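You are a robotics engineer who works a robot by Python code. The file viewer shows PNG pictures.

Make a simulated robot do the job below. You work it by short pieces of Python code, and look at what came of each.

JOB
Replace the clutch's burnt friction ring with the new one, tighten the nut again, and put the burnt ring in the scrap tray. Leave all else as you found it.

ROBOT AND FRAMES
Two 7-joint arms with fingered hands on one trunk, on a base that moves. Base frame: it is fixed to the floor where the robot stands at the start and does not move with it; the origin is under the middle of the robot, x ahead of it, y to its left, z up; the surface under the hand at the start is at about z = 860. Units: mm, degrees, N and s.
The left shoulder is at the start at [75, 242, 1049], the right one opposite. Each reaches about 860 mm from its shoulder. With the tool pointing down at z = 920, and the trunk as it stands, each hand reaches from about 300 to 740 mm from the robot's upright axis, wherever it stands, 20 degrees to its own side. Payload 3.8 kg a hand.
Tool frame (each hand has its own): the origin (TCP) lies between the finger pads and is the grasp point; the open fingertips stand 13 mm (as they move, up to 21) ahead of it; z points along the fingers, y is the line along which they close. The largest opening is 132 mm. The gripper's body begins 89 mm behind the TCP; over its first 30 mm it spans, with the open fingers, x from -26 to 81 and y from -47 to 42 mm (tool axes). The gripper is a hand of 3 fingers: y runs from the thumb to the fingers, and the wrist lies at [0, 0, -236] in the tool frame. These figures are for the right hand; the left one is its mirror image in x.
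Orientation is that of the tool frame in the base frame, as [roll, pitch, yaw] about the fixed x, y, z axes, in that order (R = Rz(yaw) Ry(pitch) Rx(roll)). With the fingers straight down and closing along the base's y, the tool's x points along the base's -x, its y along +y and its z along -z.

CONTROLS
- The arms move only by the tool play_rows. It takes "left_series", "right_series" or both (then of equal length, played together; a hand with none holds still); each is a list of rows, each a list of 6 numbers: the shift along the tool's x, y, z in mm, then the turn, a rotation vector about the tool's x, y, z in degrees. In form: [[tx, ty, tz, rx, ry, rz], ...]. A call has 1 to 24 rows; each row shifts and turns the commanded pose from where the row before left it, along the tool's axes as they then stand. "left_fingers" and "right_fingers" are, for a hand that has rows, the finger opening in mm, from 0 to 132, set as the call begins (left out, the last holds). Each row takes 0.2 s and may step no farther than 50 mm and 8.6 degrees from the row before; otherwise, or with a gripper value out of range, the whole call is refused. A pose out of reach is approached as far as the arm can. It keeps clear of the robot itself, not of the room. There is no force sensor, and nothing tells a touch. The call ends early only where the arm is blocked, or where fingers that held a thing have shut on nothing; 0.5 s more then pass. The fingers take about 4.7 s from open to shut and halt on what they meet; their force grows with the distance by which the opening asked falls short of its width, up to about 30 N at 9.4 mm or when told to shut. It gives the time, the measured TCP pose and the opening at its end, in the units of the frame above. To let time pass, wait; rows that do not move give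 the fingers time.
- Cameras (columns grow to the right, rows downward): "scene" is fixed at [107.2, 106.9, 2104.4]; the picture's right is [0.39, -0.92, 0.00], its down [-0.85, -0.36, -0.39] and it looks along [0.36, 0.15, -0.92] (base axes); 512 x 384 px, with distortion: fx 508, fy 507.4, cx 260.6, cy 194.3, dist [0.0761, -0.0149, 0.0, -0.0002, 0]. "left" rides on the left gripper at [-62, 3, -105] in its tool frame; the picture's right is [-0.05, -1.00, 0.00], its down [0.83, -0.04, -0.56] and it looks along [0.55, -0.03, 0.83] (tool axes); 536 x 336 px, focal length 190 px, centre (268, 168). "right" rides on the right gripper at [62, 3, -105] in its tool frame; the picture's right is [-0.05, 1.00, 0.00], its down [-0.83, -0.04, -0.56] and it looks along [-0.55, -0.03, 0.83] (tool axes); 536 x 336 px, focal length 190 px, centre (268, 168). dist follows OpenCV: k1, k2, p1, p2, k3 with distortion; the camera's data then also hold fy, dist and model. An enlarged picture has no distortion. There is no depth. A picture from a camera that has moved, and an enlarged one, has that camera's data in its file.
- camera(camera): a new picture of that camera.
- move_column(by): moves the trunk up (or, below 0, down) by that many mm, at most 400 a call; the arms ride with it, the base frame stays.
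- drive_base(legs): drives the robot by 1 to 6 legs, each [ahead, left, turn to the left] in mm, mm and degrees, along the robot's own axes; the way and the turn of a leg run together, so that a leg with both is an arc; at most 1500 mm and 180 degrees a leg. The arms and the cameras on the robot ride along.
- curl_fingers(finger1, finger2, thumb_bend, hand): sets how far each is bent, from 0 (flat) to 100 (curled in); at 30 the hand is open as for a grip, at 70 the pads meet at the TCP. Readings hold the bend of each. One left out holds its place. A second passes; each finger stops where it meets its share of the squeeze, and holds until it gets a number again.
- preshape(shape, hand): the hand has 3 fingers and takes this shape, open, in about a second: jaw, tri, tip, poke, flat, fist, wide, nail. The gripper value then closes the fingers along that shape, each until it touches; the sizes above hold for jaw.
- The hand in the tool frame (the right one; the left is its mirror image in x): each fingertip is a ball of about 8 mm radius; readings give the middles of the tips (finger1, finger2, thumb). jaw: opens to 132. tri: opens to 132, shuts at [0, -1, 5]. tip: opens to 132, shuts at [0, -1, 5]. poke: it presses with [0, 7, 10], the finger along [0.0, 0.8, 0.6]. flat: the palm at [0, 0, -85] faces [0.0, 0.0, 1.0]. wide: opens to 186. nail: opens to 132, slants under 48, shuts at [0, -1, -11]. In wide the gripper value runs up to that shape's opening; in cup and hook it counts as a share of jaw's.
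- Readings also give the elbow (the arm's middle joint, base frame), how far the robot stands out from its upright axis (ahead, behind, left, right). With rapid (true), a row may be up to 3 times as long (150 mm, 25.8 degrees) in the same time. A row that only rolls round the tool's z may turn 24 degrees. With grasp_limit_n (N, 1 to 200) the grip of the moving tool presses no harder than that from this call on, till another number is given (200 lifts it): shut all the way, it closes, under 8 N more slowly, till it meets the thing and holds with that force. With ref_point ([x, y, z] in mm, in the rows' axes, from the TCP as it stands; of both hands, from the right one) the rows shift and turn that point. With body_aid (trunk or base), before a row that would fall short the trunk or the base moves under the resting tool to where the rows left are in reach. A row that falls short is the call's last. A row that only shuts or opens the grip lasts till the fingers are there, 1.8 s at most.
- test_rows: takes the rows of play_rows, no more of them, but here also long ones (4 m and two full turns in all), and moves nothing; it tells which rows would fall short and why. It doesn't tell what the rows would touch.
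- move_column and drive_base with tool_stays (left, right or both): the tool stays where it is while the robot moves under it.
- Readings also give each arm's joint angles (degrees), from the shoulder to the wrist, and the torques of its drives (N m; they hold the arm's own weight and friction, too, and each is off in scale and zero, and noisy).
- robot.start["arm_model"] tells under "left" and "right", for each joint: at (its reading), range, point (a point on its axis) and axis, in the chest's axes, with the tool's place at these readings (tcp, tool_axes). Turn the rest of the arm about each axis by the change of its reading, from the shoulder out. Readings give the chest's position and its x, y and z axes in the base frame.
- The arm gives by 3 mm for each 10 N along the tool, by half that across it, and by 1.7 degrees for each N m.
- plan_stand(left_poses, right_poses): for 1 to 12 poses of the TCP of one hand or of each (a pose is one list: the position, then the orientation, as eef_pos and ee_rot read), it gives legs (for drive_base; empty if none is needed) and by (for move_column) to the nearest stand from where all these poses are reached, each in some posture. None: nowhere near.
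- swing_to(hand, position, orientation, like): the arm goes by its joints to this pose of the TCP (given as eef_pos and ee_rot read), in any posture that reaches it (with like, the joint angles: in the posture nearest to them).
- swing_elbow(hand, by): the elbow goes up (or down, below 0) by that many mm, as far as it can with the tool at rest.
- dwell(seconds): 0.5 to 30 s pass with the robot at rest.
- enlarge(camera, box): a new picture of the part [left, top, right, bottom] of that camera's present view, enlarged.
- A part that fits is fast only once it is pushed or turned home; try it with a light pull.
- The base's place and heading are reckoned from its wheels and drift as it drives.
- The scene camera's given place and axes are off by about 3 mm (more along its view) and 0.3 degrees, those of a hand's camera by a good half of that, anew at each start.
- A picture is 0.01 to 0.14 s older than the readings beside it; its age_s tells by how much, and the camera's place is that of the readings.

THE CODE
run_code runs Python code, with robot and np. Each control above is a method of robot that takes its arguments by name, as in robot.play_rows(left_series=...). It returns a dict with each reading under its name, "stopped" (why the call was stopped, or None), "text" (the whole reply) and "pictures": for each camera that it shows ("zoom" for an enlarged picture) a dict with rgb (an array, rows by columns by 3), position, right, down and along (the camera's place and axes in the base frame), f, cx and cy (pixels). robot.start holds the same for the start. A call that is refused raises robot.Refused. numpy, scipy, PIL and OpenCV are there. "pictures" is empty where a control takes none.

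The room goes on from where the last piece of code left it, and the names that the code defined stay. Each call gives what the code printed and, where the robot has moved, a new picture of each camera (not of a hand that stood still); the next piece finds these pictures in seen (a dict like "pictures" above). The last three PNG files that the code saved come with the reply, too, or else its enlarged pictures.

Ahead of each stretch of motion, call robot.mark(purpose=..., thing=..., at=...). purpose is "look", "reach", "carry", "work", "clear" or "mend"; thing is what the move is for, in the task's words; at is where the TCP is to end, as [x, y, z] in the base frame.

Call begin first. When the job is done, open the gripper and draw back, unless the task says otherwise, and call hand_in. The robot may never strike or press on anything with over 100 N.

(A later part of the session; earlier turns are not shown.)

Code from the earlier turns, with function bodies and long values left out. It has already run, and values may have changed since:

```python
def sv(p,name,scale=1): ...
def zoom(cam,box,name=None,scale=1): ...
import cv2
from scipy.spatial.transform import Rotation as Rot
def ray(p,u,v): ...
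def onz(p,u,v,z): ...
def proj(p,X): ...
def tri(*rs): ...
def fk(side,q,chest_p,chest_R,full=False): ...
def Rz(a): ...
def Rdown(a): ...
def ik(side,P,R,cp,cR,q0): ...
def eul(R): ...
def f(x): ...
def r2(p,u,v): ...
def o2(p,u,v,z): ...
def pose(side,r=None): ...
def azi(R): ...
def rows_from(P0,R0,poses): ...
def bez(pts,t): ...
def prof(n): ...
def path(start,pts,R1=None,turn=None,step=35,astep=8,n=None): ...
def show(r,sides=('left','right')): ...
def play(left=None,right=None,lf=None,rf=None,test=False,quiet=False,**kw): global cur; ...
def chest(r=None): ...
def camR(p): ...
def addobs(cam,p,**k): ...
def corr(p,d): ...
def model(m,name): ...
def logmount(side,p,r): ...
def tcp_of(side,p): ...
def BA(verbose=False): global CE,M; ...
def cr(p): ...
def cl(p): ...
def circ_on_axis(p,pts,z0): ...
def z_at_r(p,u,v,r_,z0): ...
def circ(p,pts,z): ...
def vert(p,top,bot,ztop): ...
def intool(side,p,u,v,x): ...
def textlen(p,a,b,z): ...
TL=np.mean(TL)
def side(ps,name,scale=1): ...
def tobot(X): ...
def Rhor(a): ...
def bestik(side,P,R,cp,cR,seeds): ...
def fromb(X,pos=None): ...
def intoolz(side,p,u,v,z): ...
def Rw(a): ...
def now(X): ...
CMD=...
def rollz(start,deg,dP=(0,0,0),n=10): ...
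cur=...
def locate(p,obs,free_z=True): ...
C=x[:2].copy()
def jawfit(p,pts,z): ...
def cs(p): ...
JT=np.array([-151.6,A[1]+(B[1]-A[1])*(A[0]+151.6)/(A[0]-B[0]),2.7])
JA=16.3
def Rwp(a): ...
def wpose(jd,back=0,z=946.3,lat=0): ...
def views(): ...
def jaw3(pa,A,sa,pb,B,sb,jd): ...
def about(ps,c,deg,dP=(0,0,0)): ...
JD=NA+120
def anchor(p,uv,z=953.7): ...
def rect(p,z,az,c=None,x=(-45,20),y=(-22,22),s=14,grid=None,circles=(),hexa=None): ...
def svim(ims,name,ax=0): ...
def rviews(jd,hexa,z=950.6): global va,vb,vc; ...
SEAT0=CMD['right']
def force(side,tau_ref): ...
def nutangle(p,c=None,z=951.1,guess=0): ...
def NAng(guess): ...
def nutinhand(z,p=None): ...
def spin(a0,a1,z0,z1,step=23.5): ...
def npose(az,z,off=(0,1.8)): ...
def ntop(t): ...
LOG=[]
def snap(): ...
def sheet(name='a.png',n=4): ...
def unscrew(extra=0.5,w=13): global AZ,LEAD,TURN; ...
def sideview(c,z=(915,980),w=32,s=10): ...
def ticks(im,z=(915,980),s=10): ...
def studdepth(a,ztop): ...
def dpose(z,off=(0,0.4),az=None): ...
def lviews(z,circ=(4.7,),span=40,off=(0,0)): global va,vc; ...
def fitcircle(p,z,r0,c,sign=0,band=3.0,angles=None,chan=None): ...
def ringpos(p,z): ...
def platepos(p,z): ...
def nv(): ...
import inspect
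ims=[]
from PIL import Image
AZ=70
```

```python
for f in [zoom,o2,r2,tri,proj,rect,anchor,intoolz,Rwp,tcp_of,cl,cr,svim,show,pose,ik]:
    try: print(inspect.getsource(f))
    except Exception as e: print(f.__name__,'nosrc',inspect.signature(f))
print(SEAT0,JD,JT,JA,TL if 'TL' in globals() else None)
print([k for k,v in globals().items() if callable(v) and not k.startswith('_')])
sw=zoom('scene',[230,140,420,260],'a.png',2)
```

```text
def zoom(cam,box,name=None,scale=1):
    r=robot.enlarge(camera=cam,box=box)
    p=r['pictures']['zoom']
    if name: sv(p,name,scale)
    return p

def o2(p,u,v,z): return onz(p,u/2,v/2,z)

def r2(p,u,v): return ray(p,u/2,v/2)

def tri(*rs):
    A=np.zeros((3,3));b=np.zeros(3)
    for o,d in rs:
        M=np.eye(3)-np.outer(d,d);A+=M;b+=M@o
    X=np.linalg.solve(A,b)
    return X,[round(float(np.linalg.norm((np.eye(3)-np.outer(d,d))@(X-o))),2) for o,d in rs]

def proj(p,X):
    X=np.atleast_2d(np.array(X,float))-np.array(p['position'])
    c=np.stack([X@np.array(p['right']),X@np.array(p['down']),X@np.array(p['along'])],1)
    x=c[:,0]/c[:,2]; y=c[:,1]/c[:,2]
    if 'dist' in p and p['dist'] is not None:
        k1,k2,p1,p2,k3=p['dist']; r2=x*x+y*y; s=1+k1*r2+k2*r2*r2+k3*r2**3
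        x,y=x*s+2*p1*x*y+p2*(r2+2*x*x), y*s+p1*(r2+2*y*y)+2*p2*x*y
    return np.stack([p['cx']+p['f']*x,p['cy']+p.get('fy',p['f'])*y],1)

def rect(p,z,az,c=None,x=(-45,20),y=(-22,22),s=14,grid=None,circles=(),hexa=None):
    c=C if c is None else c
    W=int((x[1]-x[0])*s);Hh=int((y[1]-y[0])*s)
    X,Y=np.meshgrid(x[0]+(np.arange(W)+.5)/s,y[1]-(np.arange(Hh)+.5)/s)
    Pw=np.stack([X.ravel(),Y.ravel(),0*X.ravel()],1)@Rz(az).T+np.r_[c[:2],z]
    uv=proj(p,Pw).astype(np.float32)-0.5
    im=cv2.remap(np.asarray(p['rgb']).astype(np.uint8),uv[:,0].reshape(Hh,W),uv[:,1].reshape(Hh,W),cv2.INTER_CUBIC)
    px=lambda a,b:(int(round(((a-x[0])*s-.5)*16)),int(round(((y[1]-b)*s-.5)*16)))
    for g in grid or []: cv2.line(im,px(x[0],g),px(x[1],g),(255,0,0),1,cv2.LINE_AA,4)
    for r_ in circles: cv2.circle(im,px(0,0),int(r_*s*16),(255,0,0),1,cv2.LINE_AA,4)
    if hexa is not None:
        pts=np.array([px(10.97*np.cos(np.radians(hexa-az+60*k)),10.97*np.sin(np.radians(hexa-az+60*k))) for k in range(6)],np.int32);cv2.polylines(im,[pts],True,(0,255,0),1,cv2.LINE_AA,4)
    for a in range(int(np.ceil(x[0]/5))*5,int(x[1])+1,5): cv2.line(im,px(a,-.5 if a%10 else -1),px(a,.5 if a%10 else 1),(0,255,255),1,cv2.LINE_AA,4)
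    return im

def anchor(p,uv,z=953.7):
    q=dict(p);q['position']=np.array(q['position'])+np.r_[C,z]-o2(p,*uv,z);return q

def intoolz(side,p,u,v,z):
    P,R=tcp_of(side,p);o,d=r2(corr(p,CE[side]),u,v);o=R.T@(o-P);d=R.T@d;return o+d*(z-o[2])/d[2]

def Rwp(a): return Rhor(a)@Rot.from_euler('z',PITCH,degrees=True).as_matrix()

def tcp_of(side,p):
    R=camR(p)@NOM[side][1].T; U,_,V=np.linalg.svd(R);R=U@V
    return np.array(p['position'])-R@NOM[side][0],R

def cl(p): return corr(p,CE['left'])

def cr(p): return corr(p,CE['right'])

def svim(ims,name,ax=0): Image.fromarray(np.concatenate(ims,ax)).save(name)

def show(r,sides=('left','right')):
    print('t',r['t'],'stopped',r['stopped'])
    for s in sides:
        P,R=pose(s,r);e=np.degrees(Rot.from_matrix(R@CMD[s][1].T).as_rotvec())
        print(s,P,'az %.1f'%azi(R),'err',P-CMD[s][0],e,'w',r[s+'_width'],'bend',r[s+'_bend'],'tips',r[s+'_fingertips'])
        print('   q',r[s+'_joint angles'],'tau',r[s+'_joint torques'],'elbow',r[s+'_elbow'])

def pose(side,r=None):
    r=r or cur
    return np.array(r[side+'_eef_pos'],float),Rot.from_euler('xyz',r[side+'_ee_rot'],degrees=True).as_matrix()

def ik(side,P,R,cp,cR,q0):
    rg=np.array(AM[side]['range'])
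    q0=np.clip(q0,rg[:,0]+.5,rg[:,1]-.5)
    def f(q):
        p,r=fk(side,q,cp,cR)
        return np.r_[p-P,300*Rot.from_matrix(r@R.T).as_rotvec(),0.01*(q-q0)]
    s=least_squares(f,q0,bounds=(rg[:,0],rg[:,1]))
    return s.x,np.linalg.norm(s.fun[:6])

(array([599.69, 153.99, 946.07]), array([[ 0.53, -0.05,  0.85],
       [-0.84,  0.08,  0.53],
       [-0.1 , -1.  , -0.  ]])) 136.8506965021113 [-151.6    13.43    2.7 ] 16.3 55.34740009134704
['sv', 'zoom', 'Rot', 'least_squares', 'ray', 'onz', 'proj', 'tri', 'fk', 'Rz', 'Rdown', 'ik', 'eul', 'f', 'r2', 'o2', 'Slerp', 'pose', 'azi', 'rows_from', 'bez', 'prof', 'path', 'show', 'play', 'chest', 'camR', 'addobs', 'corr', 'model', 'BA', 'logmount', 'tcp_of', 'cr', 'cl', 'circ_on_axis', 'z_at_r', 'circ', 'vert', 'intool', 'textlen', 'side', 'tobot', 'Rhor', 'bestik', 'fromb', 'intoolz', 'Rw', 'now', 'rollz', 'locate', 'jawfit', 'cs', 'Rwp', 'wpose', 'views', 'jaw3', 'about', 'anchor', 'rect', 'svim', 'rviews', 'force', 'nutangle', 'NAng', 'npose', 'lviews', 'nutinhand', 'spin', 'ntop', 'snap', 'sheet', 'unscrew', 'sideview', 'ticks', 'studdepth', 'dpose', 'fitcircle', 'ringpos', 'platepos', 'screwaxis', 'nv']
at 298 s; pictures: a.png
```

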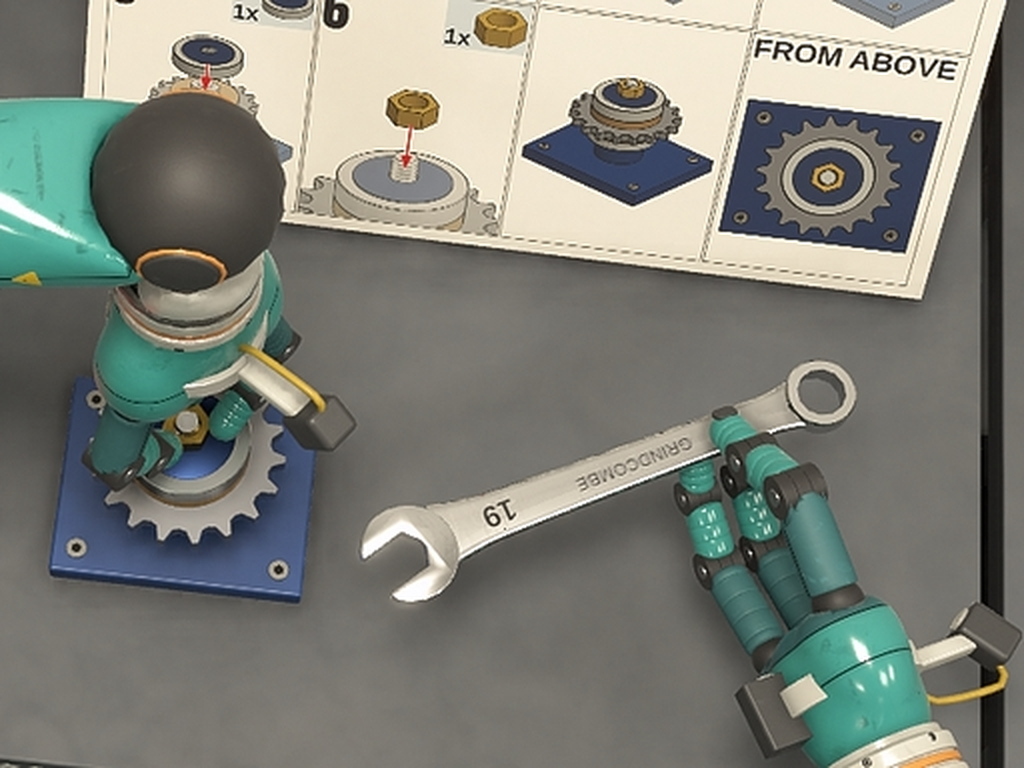

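```python
PR,RR=pose('right')
ring=o2(sw,821,391,974);print('ring',ring,RR.T@(ring-PR),'r',np.linalg.norm(o2(sw,857,393,974)-o2(sw,785,389,974))/2)
b1=o2(sw,922,299,861.7);b2=o2(sw,285,223,861.7);print(b1,b2,(b1-b2)/np.linalg.norm(b1-b2))
dS=(b1-b2)/np.linalg.norm(b1-b2);nS=np.array([-dS[1],dS[0],0])
def sheetgap(X): return 0.585*(X[2]-861.7)-(X-b2)@nS
RT=RR.T@(ring-PR)
for back in (0,10,22,28,35):
    P,R=about(SEAT0,C,175.1-JD,-back*Rz(175.1)[:,0]);X=P+R@RT-np.array([0,0,13.])
    print(back,X,'gap',sheetgap(X)-15,'tcp',P,'fingertip gap',sheetgap(P+R@np.array([12,9,5]))-10)
print(np.linalg.norm(o2(sw,424,562,951)-ring))
print('top-left check',sheetgap(np.array([795,438,1122.])),sheetgap(np.array([645,397,861.7])))
```

```text
ring [647.08  19.97 974.  ] [ 57.08 -16.75  -0.18] r 15.903382654976697
[767.25 -19.71 861.7 ] [683.07 285.95 861.7 ] [ 0.27 -0.96  0.  ]
0 [719.75 208.91 944.24] gap 18.3812980121429 tcp [664.8  228.77 946.07] fingertip gap 54.29442251239024
10 [729.71 208.06 944.24] gap 9.002329773204899 tcp [674.76 227.92 946.07] fingertip gap 44.91545427345225
22 [741.66 207.03 944.24] gap -2.252432113520669 tcp [686.72 226.89 946.07] fingertip gap 33.66069238672667
28 [747.64 206.52 944.24] gap -7.879813056883513 tcp [692.7  226.38 946.07] fingertip gap 28.033311443363836
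35 [754.62 205.92 944.24] gap -14.445090824140095 tcp [699.67 225.78 946.07] fingertip gap 21.46803367610726
192.21406322890803
top-left check 3.987753182960091 7.214371542218485
at 298 s; pictures: none, as the robot has not moved
```

```python
JT1=175.1
def wp(back,swing,up=0,d=(0,0,0),jd=None):
    jd=JT1 if jd is None else jd
    u=Rz(jd)[:,0];ps=about(SEAT0,C,jd-JD,-back*u+np.array([0,0,up])+np.array(d))
    return about(ps,np.r_[C,0]+np.array(d)+(12-back)*u,swing)
def gap(ps): return sheetgap(ps[0]+ps[1]@RT-np.array([0,0,13.]))-15
A=wp(24,-6)
rp=path(CMD['right'],[CMD['right'][0]+[25,30,14],A[0]+[0,-10,28],A[0]+[0,0,22],A[0]],A[1],step=28)
VIEW=(np.array([502.5,377.4,1009.5]),Rdown(41.3))
lp=[CMD['left']]+path(CMD['left'],[CMD['left'][0]+[0,0,45],VIEW[0]],VIEW[1],step=25)
rp=[CMD['right']]*3+rp
for i,ps in enumerate(rp):
    J=ps[0]+ps[1]@JT;print(i,J-np.r_[C,0],round(gap(ps),1),lp[min(i,len(lp)-1)][0])
play(lp,rp,test=True)
```

```text
0 [ -25.12 -113.75  966.23] 150.4 [522.11 288.22 955.6 ]
1 [ -25.12 -113.75  966.23] 150.4 [521.96 288.88 963.08]
2 [ -25.12 -113.75  966.23] 150.4 [520.32 296.34 979.48]
3 [ -21.87 -108.88  968.61] 144.4 [516.74 312.64 992.81]
4 [-14.83 -95.82 971.98] 129.1 [ 512.47  332.04 1000.95]
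5 [ -7.31 -79.76 973.9 ] 110.7 [ 507.99  352.44 1005.98]
6 [ -0.18 -63.47 974.52] 92.1 [ 504.11  370.09 1008.69]
7 [  6.71 -47.12 974.03] 73.4 [ 502.5  377.4 1009.5]
8 [ 13.34 -30.78 972.19] 54.3 [ 502.5  377.4 1009.5]
9 [ 19.48 -14.67 967.67] 34.5 [ 502.5  377.4 1009.5]
10 [ 22.35  -4.69 955.77] 16.5 [ 502.5  377.4 1009.5]
11 [ 21.48  -5.73 947.3 ] 10.4 [ 502.5  377.4 1009.5]
every row is in reach
left fingertips at the last pose, as now bent (base frame): [[504.0, 357.0, 1004.0], [521.0, 374.0, 1004.0], [494.0, 387.0, 1004.0]]
right fingertips at the last pose, as now bent (base frame): [[694.0, 211.0, 938.0], [673.0, 221.0, 937.0], [684.0, 213.0, 954.0]]
at 298 s; pictures: scene
```

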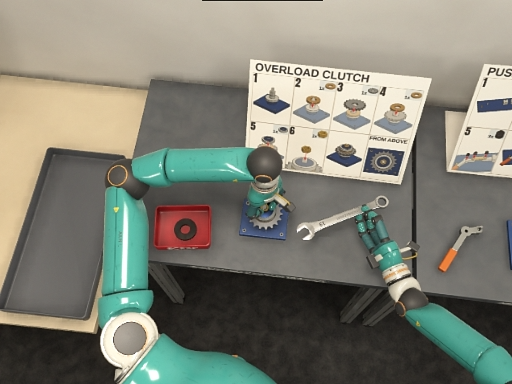

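```python
A=wp(24,-6,up=2)
rp=[CMD['right']]*3+path(CMD['right'],[CMD['right'][0]+[25,30,10],A[0]+[0,-10,26],A[0]+[0,0,20],A[0]],A[1],step=22)
robot.mark(purpose="carry",thing="wrench to the nut",at=[float(v) for v in A[0]])
play(lp,rp,lf=30)
va=zoom('left',[60,0,220,110],'a.png',2);vb=zoom('scene',[236,178,322,242],'b.png',2);vc=zoom('right',[235,245,335,308],'c.png',2)
```

```text
t 302.0 stopped None
left [ 503.2  376.  1008.9] az 41.6 err [ 0.7 -1.4 -0.6] [ 0.07 -0.07  0.3 ] w 30.5 bend [61.0, 61.0, 60.0] tips [[-12.1, 22.9, 5.0], [12.1, 23.4, 4.1], [0.0, -23.6, 3.5]]
   q [117.7, 79.9, -59.9, 106.0, -71.1, 106.8, -165.3] tau [8.77, 4.19, 5.73, -1.21, 0.04, -0.01, -0.09] elbow [353.9, 614.4, 1150.0]
right [680.9 209.6 946.6] az -25.7 err [-0.97 -1.51 -1.47] [0.25 0.52 0.  ] w 2.6 bend [71.0, 70.0, 69.0] tips [[12.7, 7.3, 5.1], [-12.6, 7.9, 5.3], [0.8, -9.4, 2.9]]
   q [123.4, 42.8, -117.8, 77.3, -98.9, -39.5, 31.1] tau [14.97, 3.65, 4.8, -1.28, 0.37, -0.73, -0.04] elbow [381.4, -159.1, 1109.1]
at 302 s; pictures: scene, right, left, a.png, b.png, c.png
```

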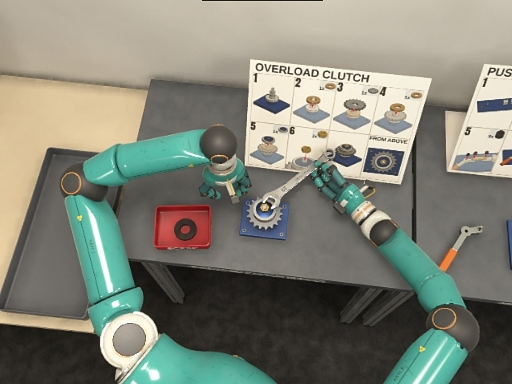

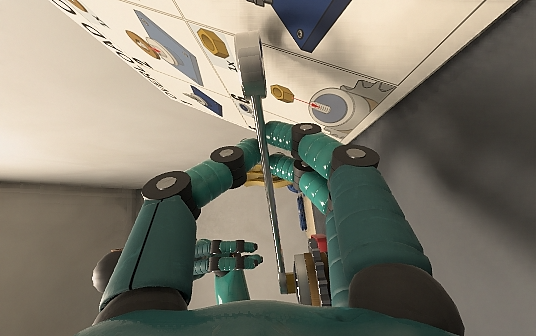

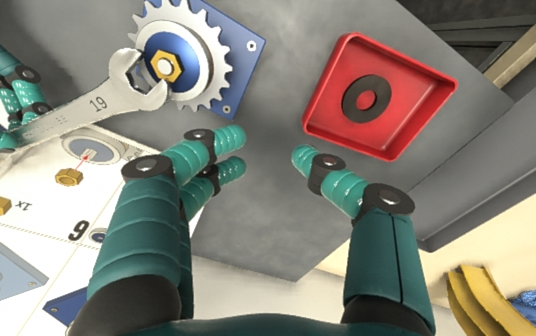

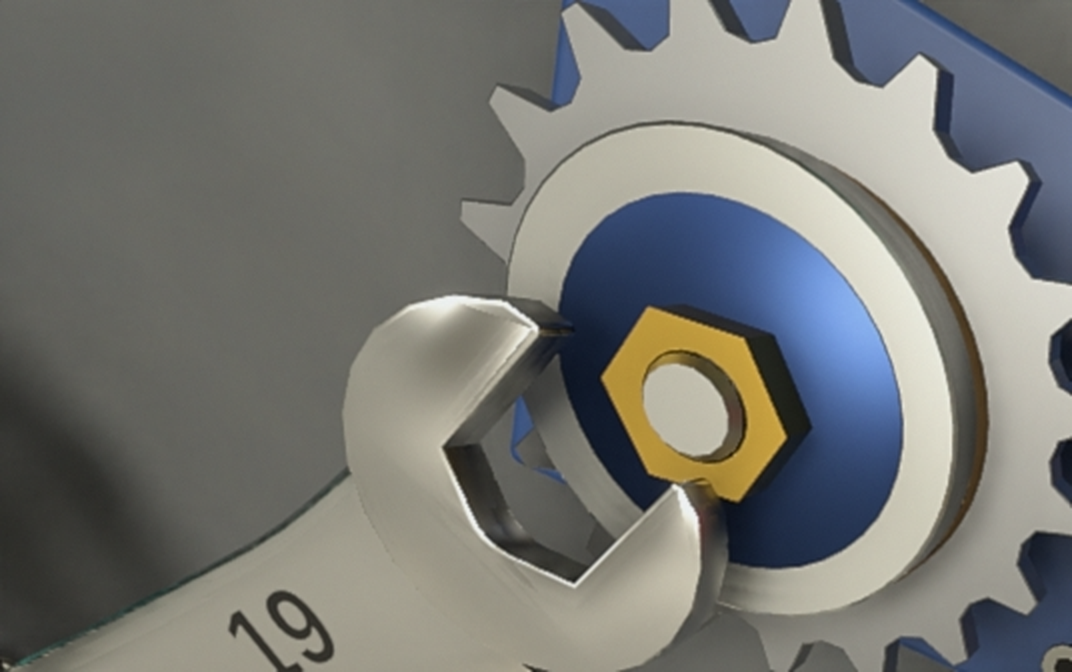

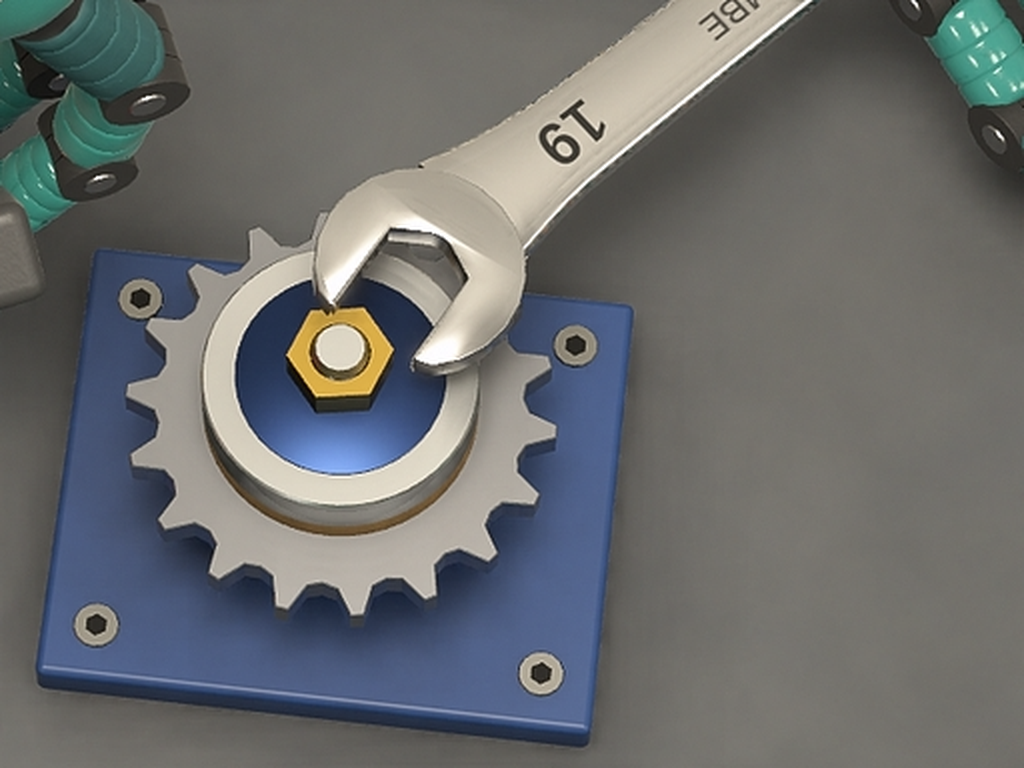

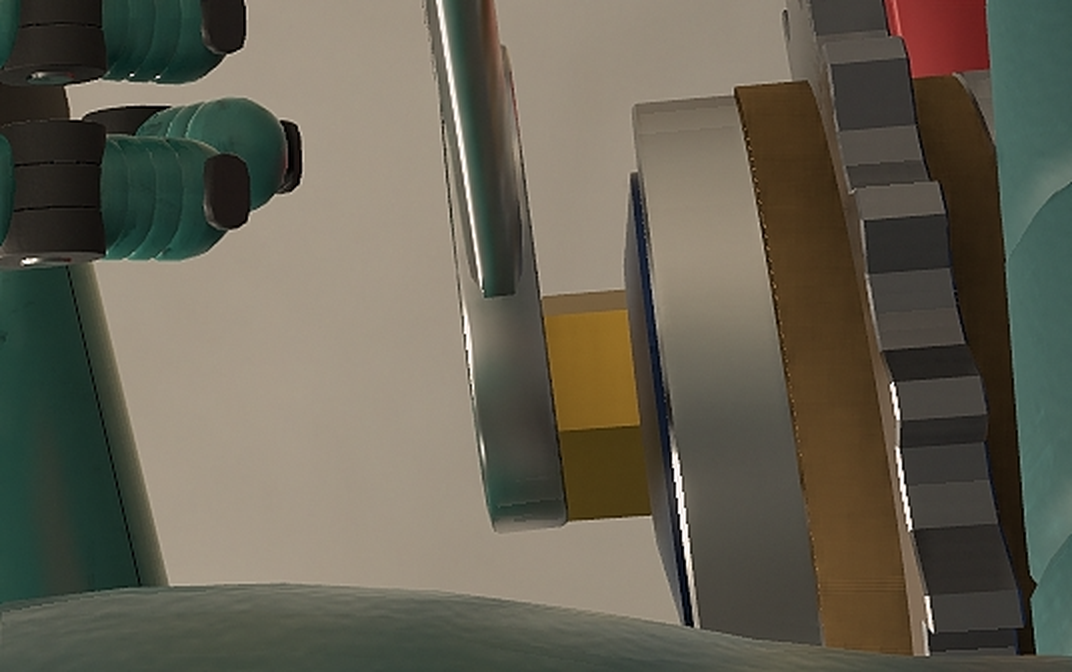

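```python
UA=(686,409);UB=(341,346)
pa=anchor(cl(va),UA);pb=anchor(vb,UB)
def rel(X,jd=JT1): return Rz(-jd)@(X-np.r_[C,0])
for n,ua,ub in [('cornerR',(445,446),(467,277)),('cornerL',(575,585),(390,229)),('tipR',(533,328),(415,362)),('tipL',(678,485),(330,303)),('nutv',(602,378),(362,307))]:
    X,e=tri(r2(pa,*ua),r2(pb,*ub));print(n,rel(X),e)
print(nutangle(pa,z=950.8,guess=175),nutangle(pb,z=950.8,guess=175))
svim([rect(pa,957,JT1,grid=[-9.5,9.5],hexa=175.1)],'a.png');svim([rect(pb,957,JT1,grid=[-9.5,9.5],hexa=175.1)],'b.png')
svim([ticks(sideview(vc,w=32))],'c.png')
```

```text
cornerR [-24.44  16.29 957.08] [0.13, 0.13]
cornerL [-26.65  -2.68 957.71] [0.52, 0.52]
tipR [ -3.42  15.4  957.7 ] [0.88, 0.88]
tipL [ -5.35  -5.37 959.56] [0.12, 0.12]
nutv [ -0.58   3.52 969.73] [3.09, 3.09]
[  0.3   -0.04 176.87   9.6 ] [ -0.38   0.06 176.2    9.53]
at 302 s; pictures: a.png, b.png, c.png
```

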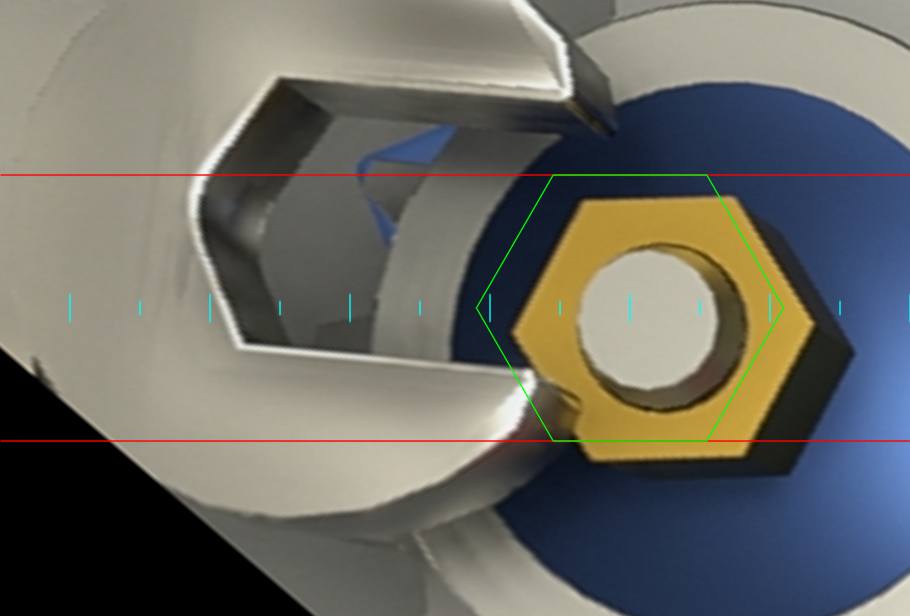

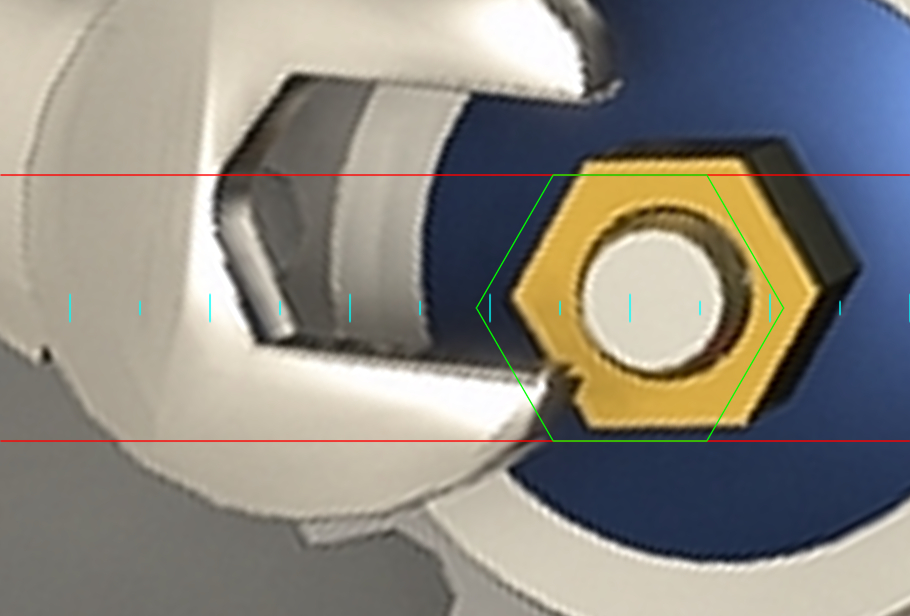

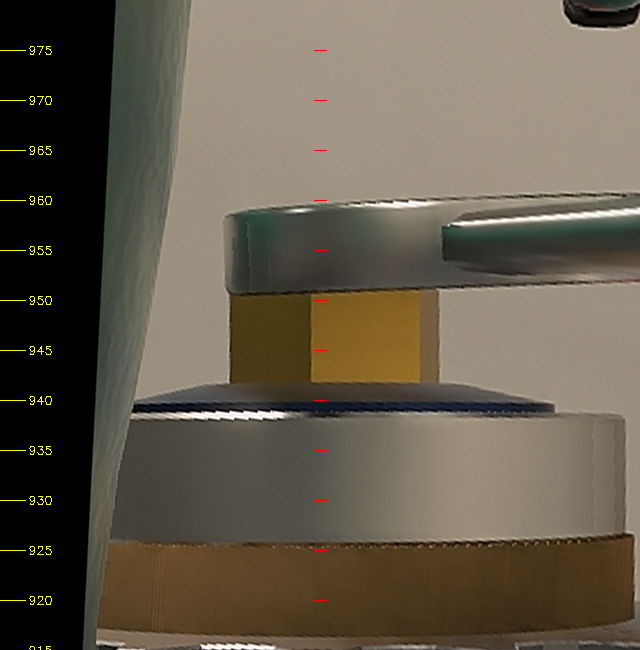

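```python
s1=zoom('scene',[285,125,371,189],'a.png',2);s2=zoom('right',[170,10,370,135],'b.png',2);s3=zoom('left',[0,100,160,200],'c.png',2)
```

```text
at 302 s; pictures: a.png, b.png, c.png
```

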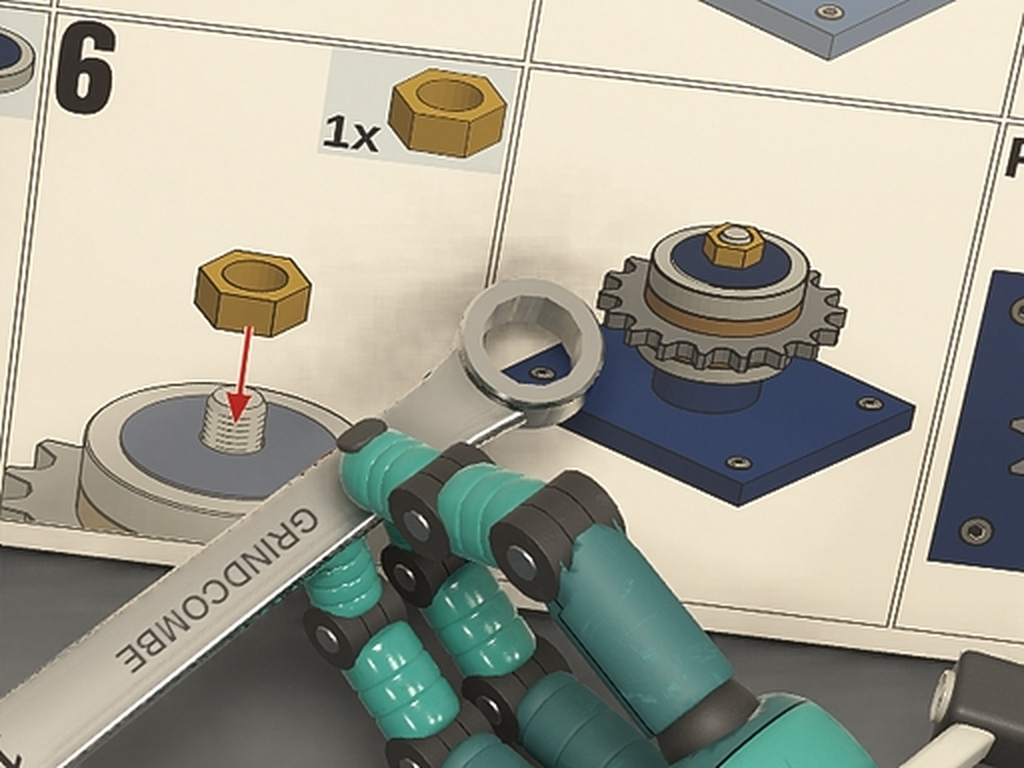

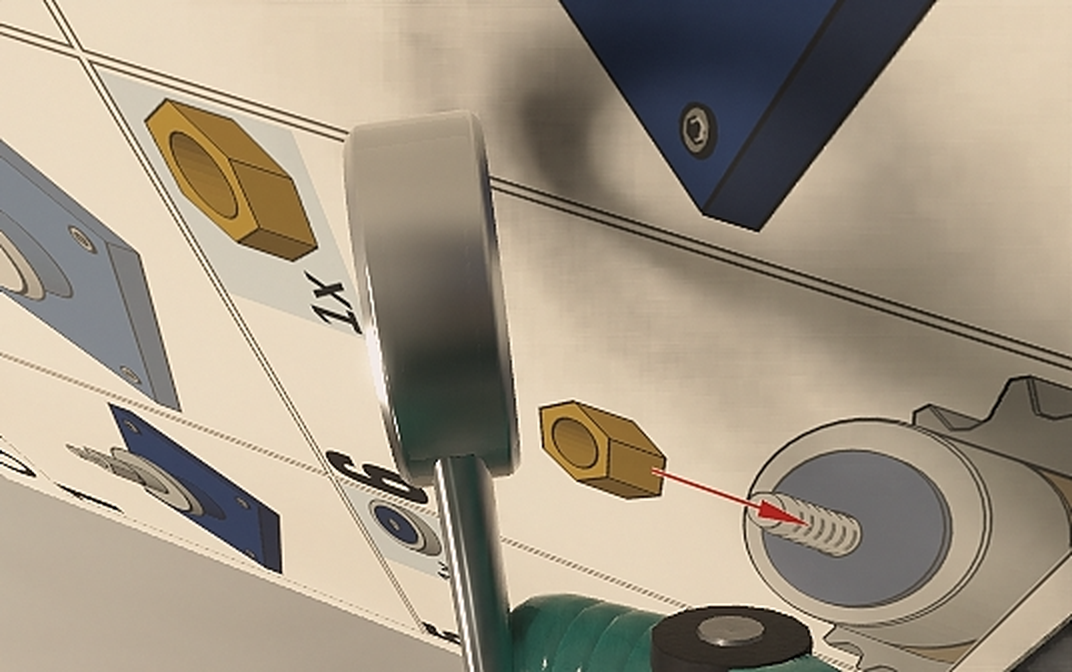

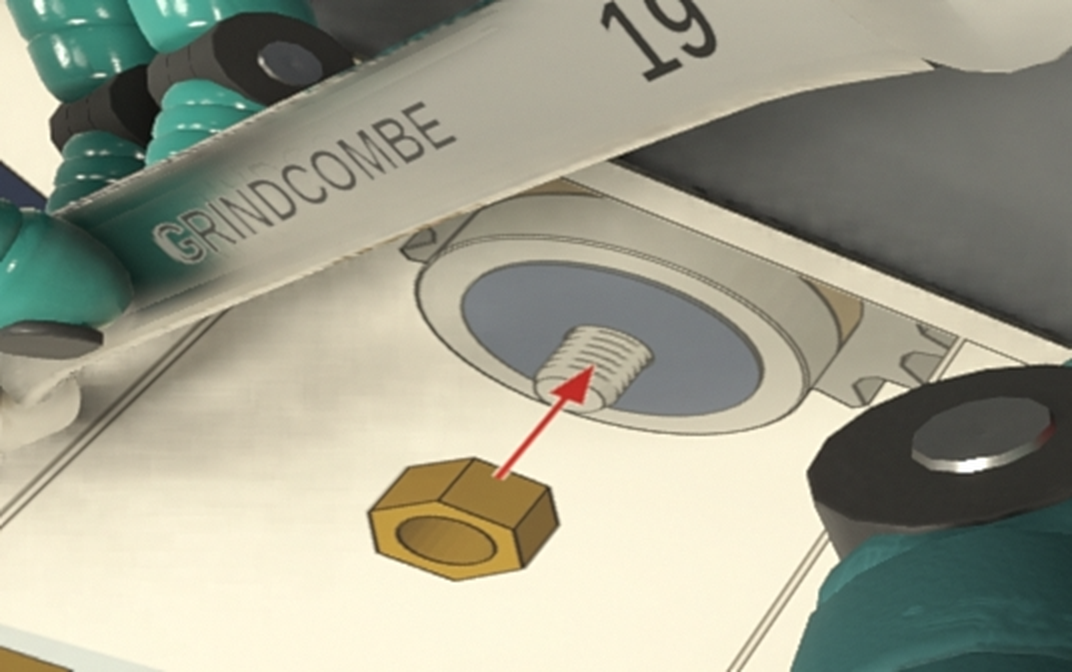

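```python
pts=[]
for u1,u2 in [((542,373),(697,130)),((238,427),(809,523)),((527,62),(80,55)),((248,327),(652,471)),((501,369),(704,213))]:
    X,e=tri(r2(s1,*u1),r2(cr(s2),*u2));pts.append(X);print(X,e,sheetgap(X))
pts=np.array(pts);m=pts.mean(0);nn=np.linalg.svd(pts-m)[2][-1];nn*=np.sign(nn[0]);print(nn,nn[2]/np.linalg.norm(nn[:2]))
X,e=tri(r2(s1,533,341),r2(cr(s2),368,300));print('ring top centre',X,e)
print('gap',-(X-[0,0,10]-m)@nn/np.linalg.norm(nn[:2])-15.5, 'model',gap(CMD['right']))
```

```text
[736.05 179.05 924.53] [4.35, 4.35] 14.066172204628486
[709.7  236.01 905.61] [2.11, 2.11] 13.269225565558727
[770.01 205.79 985.92] [6.52, 6.52] 10.136480436111391
[721.78 240.93 925.96] [3.32, 3.32] 12.22623675246074
[733.57 187.53 923.56] [4.67, 4.67] 13.637258412981787
[ 0.82  0.2  -0.54] -0.6392197732269154
ring top centre [728.   181.65 953.18] [3.61, 3.61]
gap 3.7277769456193894 model 11.576009819227252
at 302 s; pictures: none, as the robot has not moved
```

```python
print(CE)
print('scene shift',pb['position']-np.array(vb['position']),'left shift',pa['position']-np.array(cl(va)['position']))
s1a=dict(s1);s1a['position']=pb['position'];s3a=dict(cl(s3));s3a['position']=pa['position']
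for u1,u2,u3 in [((238,427),(809,523),(595,362)),((248,327),(652,471),(497,478))]:
    X,e=tri(r2(s1a,*u1),r2(s3a,*u3));print(X,e,sheetgap(X),'right px',proj(cr(s2),X)*2,proj(s2,X)*2,u2)
print({k:v for k,v in s2.items() if k!='rgb'})
print({k:v for k,v in s1.items() if k!='rgb'})
print(tcp_of('right',s2),pose('right'))
```

```text
{'right': array([ 1.29,  2.23,  0.52, -0.19,  0.13, -0.24]), 'left': array([ 0.29, -0.71, -1.74, -0.11, -0.42, -0.11])}
scene shift [-7.45  9.23  0.  ] left shift [-1.81 -0.46  0.  ]
[708.46 247.11 900.21] [1.54, 1.54] 8.358697931218611 right px [[823.54 526.56]] [[832.06 545.05]] (809, 523)
[719.94 251.22 924.06] [1.35, 1.35] 10.155674134824185 right px [[650.21 477.36]] [[658.89 496.46]] (652, 471)
{'position': array([691.2,  89.7, 937.6]), 'right': array([-0.14,  0.07, -0.99]), 'down': array([-0.98, -0.14,  0.13]), 'along': array([-0.13,  0.99,  0.09]), 'f': 508.7, 'cx': 262.6, 'cy': 423.9, 'age_s': 0.016}
{'position': array([ 107.2,  106.9, 2104.4]), 'right': array([ 0.39, -0.92,  0.  ]), 'down': array([-0.85, -0.36, -0.39]), 'along': array([ 0.36,  0.15, -0.92]), 'f': 3036.7, 'cx': -145.7, 'cy': 414.9, 'age_s': 0.046}
(array([681.32, 210.63, 947.31]), array([[ 0.9 , -0.1 ,  0.43],
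       [-0.43,  0.05,  0.9 ],
       [-0.11, -0.99, -0.  ]])) (array([680.9, 209.6, 946.6]), array([[ 0.9 , -0.1 ,  0.43],
       [-0.43,  0.05,  0.9 ],
       [-0.11, -0.99,  0.  ]]))
at 302 s; pictures: none, as the robot has not moved
```

```python
pts=[]
for u1,u2 in [((542,373),(697,130)),((238,427),(809,523)),((527,62),(80,55)),((248,327),(652,471)),((501,369),(704,213))]:
    X,e=tri(r2(s1a,*u1),r2(cr(s2),*u2));pts.append(X);print(X,e,sheetgap(X))
pts=np.array(pts);m=pts.mean(0);nn=np.linalg.svd(pts-m)[2][-1];nn*=np.sign(nn[0]);print(nn,nn[2]/np.linalg.norm(nn[:2]))
XR,e=tri(r2(s1a,533,341),r2(cr(s2),368,300));print('ring top centre',XR,e)
g0=-(XR-[0,0,10]-m)@nn/np.linalg.norm(nn[:2])-15.5
print('gap',g0,'model',gap(CMD['right']))
GO=g0-gap(CMD['right'])
# jaw model: mouth centre and direction now, tied to the commanded pose
NA2=176.5
M=np.r_[C,0]+Rz(JT1)@np.array([-4.4,5.1,0]);MJ=JT1-4.7;BASE=CMD['right']
def mp(x,lat,ang,dz=0):
    ps=about(BASE,M,NA2+ang-MJ);return ps[0]+np.r_[C,0]+Rz(NA2)@np.array([x,lat,0])-M+[0,0,dz],ps[1]
for x,ang in [(-4.4,-6.1),(-7,-6),(-7,-4),(-5,-4),(-3,-3),(0,-2),(3,-1.3),(8,-1),(15.5,-1)]: print(x,ang,gap(mp(x,0,ang,-2))+GO)
```

```text
[735.2  187.   921.54] [0.33, 0.33] 11.014905364703935
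[707.92 245.74 901.96] [1.3, 1.3] 10.27394744475724
[768.1  212.03 985.08] [1.12, 1.12] 9.829327177029064
[720.02 250.09 923.51] [0.61, 0.61] 10.056995878074375
[732.63 195.81 920.53] [0.17, 0.17] 10.567998014564687
[ 0.83  0.22 -0.51] -0.59780689441291
ring top centre [726.24 189.21 952.06] [1.24, 1.24]
gap 5.042676753313589 model 11.576009819227252
-4.4 -6.1 2.0673517409758198
-7 -6 -0.6462288545282
-7 -4 -5.608753344573156
-5 -4 -3.7165678952552312
-3 -3 -4.224289053729301
0 -2 -3.7307001506381425
3 -1.3 -2.5004670066324763
8 -1 1.5492839277198058
15.5 -1 8.64497936266174
at 302 s; pictures: none, as the robot has not moved
```

```python
def mp(x,lat,ang,dz=0,pitch=0):
    ps=about(BASE,M,NA2+ang-MJ);Q=np.r_[C,0]+Rz(NA2)@np.array([x,lat,0]);P=ps[0]+Q-M+[0,0,dz];R=ps[1]
    Q=Q+[0,0,947+dz];T=Rot.from_rotvec(np.radians(pitch)*Rz(NA2)[:,1]).as_matrix()
    return Q+T@(P-Q),T@R
def rv2(z,jd=None):
    global va,vb,vc,pa,pb
    jd=NA2 if jd is None else jd
    va=zoom('left',[60,0,220,110]);vb=zoom('scene',[236,178,322,242]);vc=zoom('right',[235,245,335,308])
    pa=anchor(cl(va),UA);pb=anchor(vb,UB)
    svim([rect(pa,z,jd,grid=[-9.5,9.5],hexa=jd)],'a.png');svim([rect(pb,z,jd,grid=[-9.5,9.5],hexa=jd)],'b.png');svim([ticks(sideview(vc,w=36))],'c.png')
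seq=[mp(-4.4,4.6,-6,4,1.5),mp(-6,2,-5,6,4),mp(-7.5,0,-3.5,4,6.5),mp(-7.5,0,-3,0,7)]
print([(ps[0].round(1),round(gap(ps)+GO,1)) for ps in seq])
robot.mark(purpose="reach",thing="nut, with the wrench's jaw",at=[float(v) for v in seq[-1][0]])
play(right=seq);rv2(952)
```

```text
[(array([682.1, 212. , 956.2]), np.float64(10.4)), (array([684.6, 217.2, 965.1]), np.float64(13.1)), (array([687.2, 223.2, 970.2]), np.float64(13.0)), (array([687.6, 224.6, 967.6]), np.float64(10.9))]
t 303.3 stopped None
right [687.3 224.9 967.1] az -22.6 err [-0.27  0.31 -0.5 ] [ 0.19 -0.09 -0.08] w 2.6 bend [71.0, 70.0, 69.0] tips [[12.7, 7.3, 5.1], [-12.6, 7.9, 5.3], [0.8, -9.4, 2.9]]
   q [123.9, 39.8, -117.7, 71.2, -103.6, -43.1, 31.4] tau [15.1, 3.55, 4.7, -2.31, 0.53, -0.85, 0.14] elbow [385.5, -143.3, 1107.2]
at 303 s; pictures: scene, right, a.png, b.png, c.png
```

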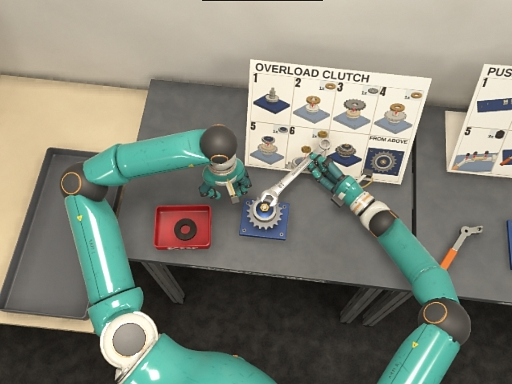

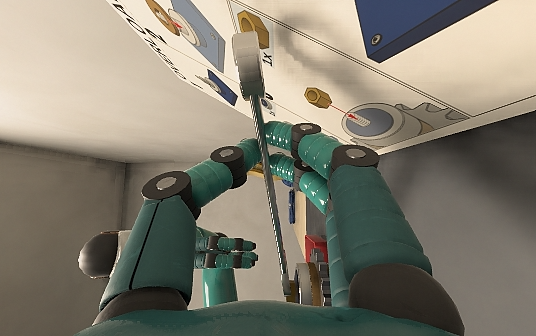

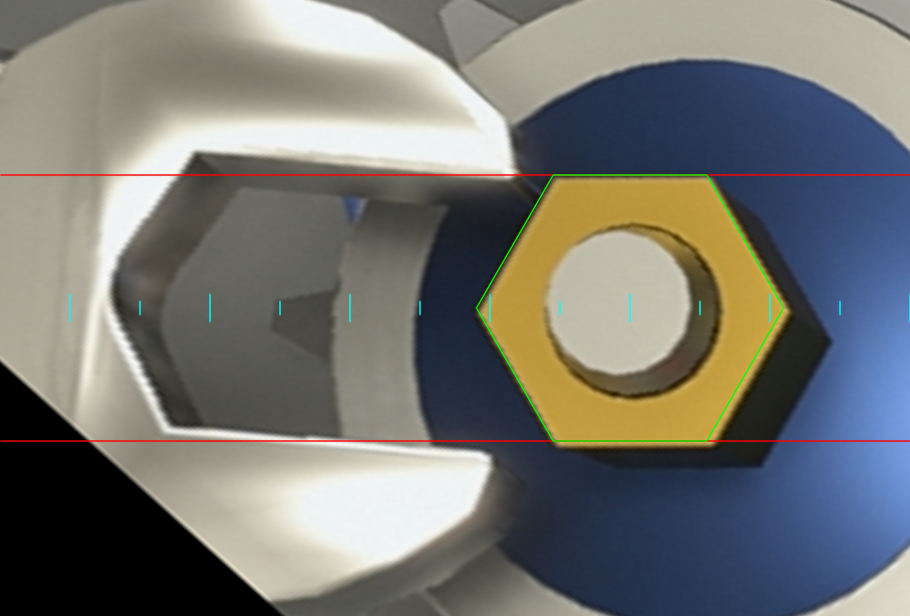

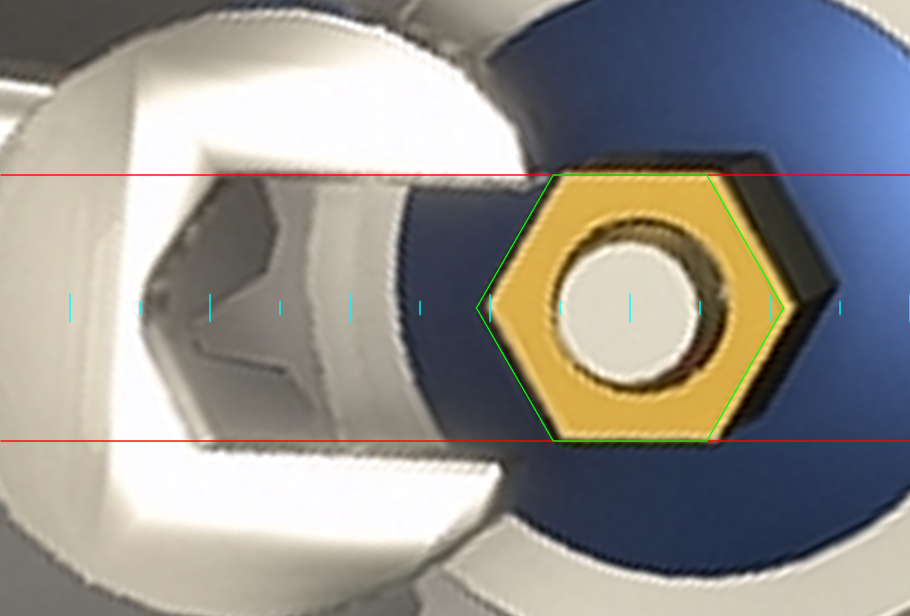

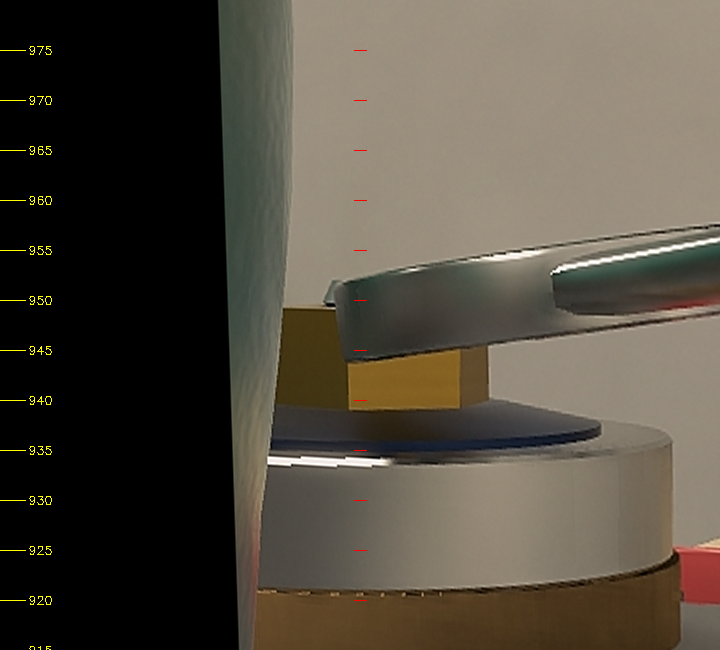

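```python
tau0=np.array(cur['right_joint torques'])
seq=[mp(-6.8,.4,-2,-1.5,7),mp(-5,.5,-1,-2.5,7),mp(-2,.5,-.4,-2.8,7),mp(1,.5,0,-3,6.5)]
print([round(gap(ps)+GO,1) for ps in seq])
play(right=seq);rv2(951)
```

```text
[np.float64(8.6), np.float64(7.5), np.float64(8.9), np.float64(9.4)]
t 304.5 stopped None
right [683.4 232.8 962.3] az -19.7 err [ 1.25 -0.1  -1.19] [ 0.07  0.21 -0.18] w 2.6 bend [71.0, 70.0, 69.0] tips [[12.7, 7.3, 5.1], [-12.6, 7.9, 5.3], [0.8, -9.4, 2.9]]
   q [124.2, 38.0, -119.4, 68.6, -106.9, -45.6, 36.2] tau [15.18, 4.06, 5.19, -1.71, 0.41, -0.99, 0.06] elbow [391.0, -133.9, 1107.5]
at 305 s; pictures: scene, right, a.png, b.png, c.png
```

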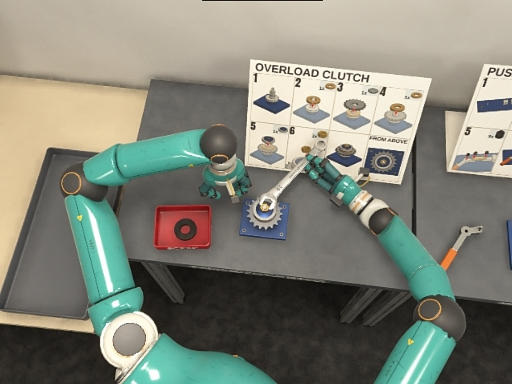

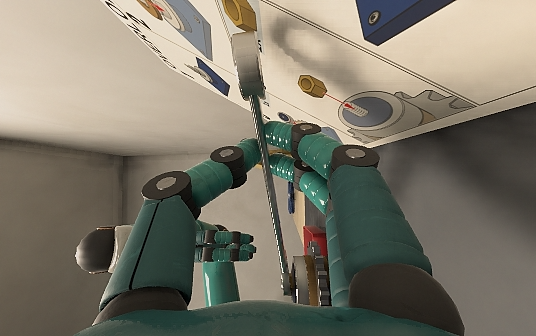

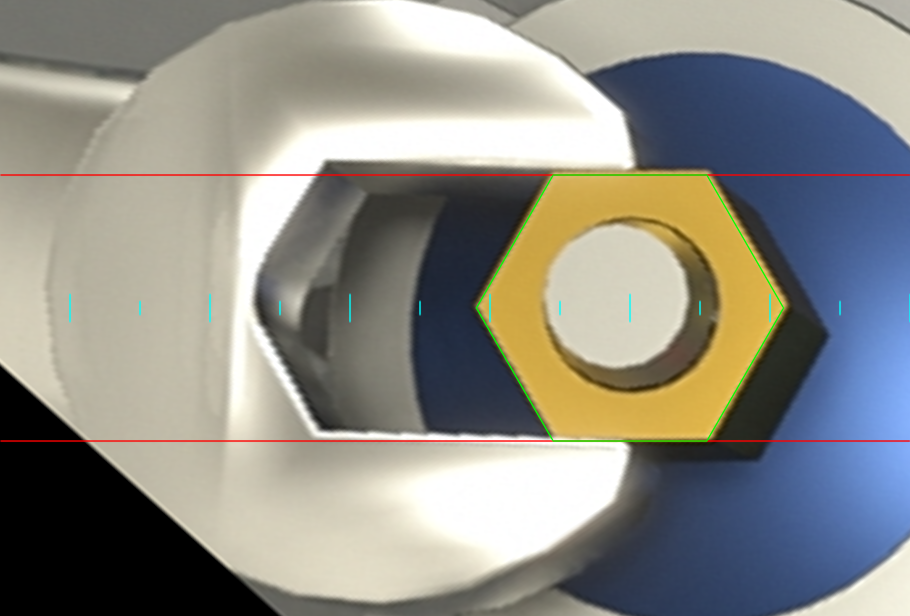

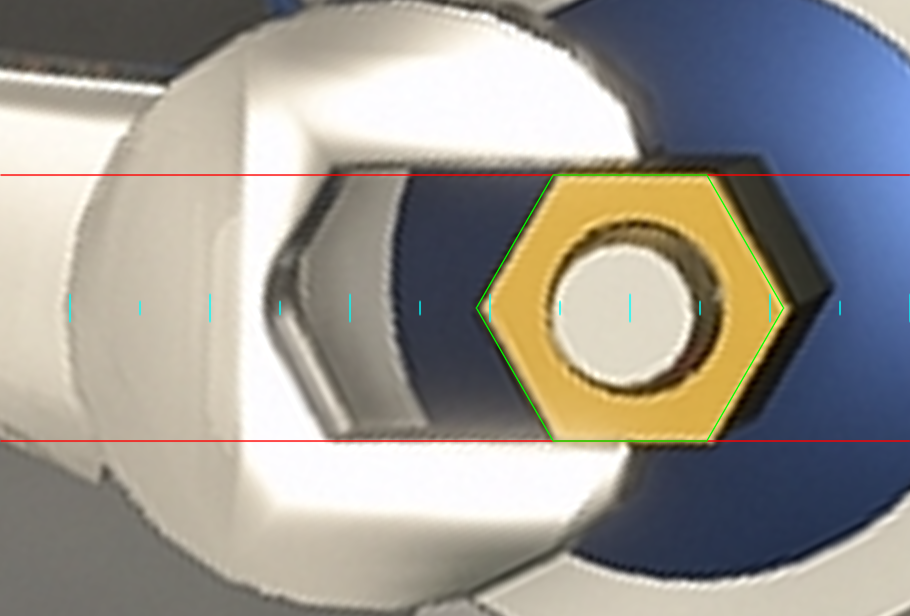

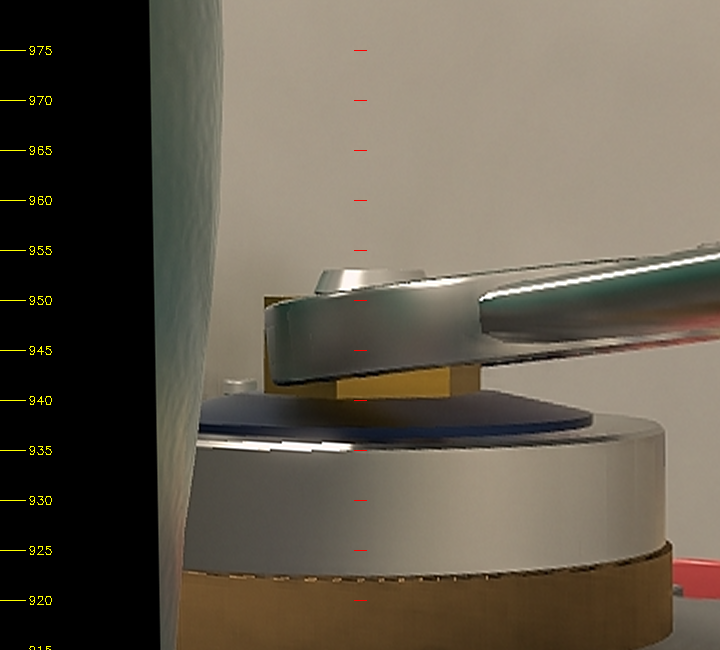

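```python
seq=[mp(4.5,.4,.4,-3,6),mp(9,.3,.6,-3,4.5),mp(13,.3,.6,-2.9,3.2),mp(15.5,.3,.3,-2.8,1.8)]
print([round(gap(ps)+GO,1) for ps in seq])
play(right=seq);rv2(950.5);print(nutangle(pa,z=950.8,guess=175),force('right',tau0))
```

```text
[np.float64(10.4), np.float64(10.1), np.float64(10.4), np.float64(9.9)]
t 305.8 stopped None
right [670.5 234.4 948.6] az -19.1 err [ 1.48 -0.36 -1.79] [ 0.1  -0.03  0.15] w 2.6 bend [71.0, 70.0, 69.0] tips [[12.1, 5.7, 4.8], [-12.6, 7.9, 5.3], [-0.6, -10.0, 3.0]]
   q [124.1, 38.8, -119.6, 72.0, -106.2, -44.4, 37.8] tau [14.96, 2.15, 4.78, -0.98, 0.09, -1.06, 0.01] elbow [388.8, -137.9, 1107.3]
[ -0.2   -0.2  176.65   9.63] [-2.59  0.75  0.31]
at 306 s; pictures: scene, right, a.png, b.png, c.png
```

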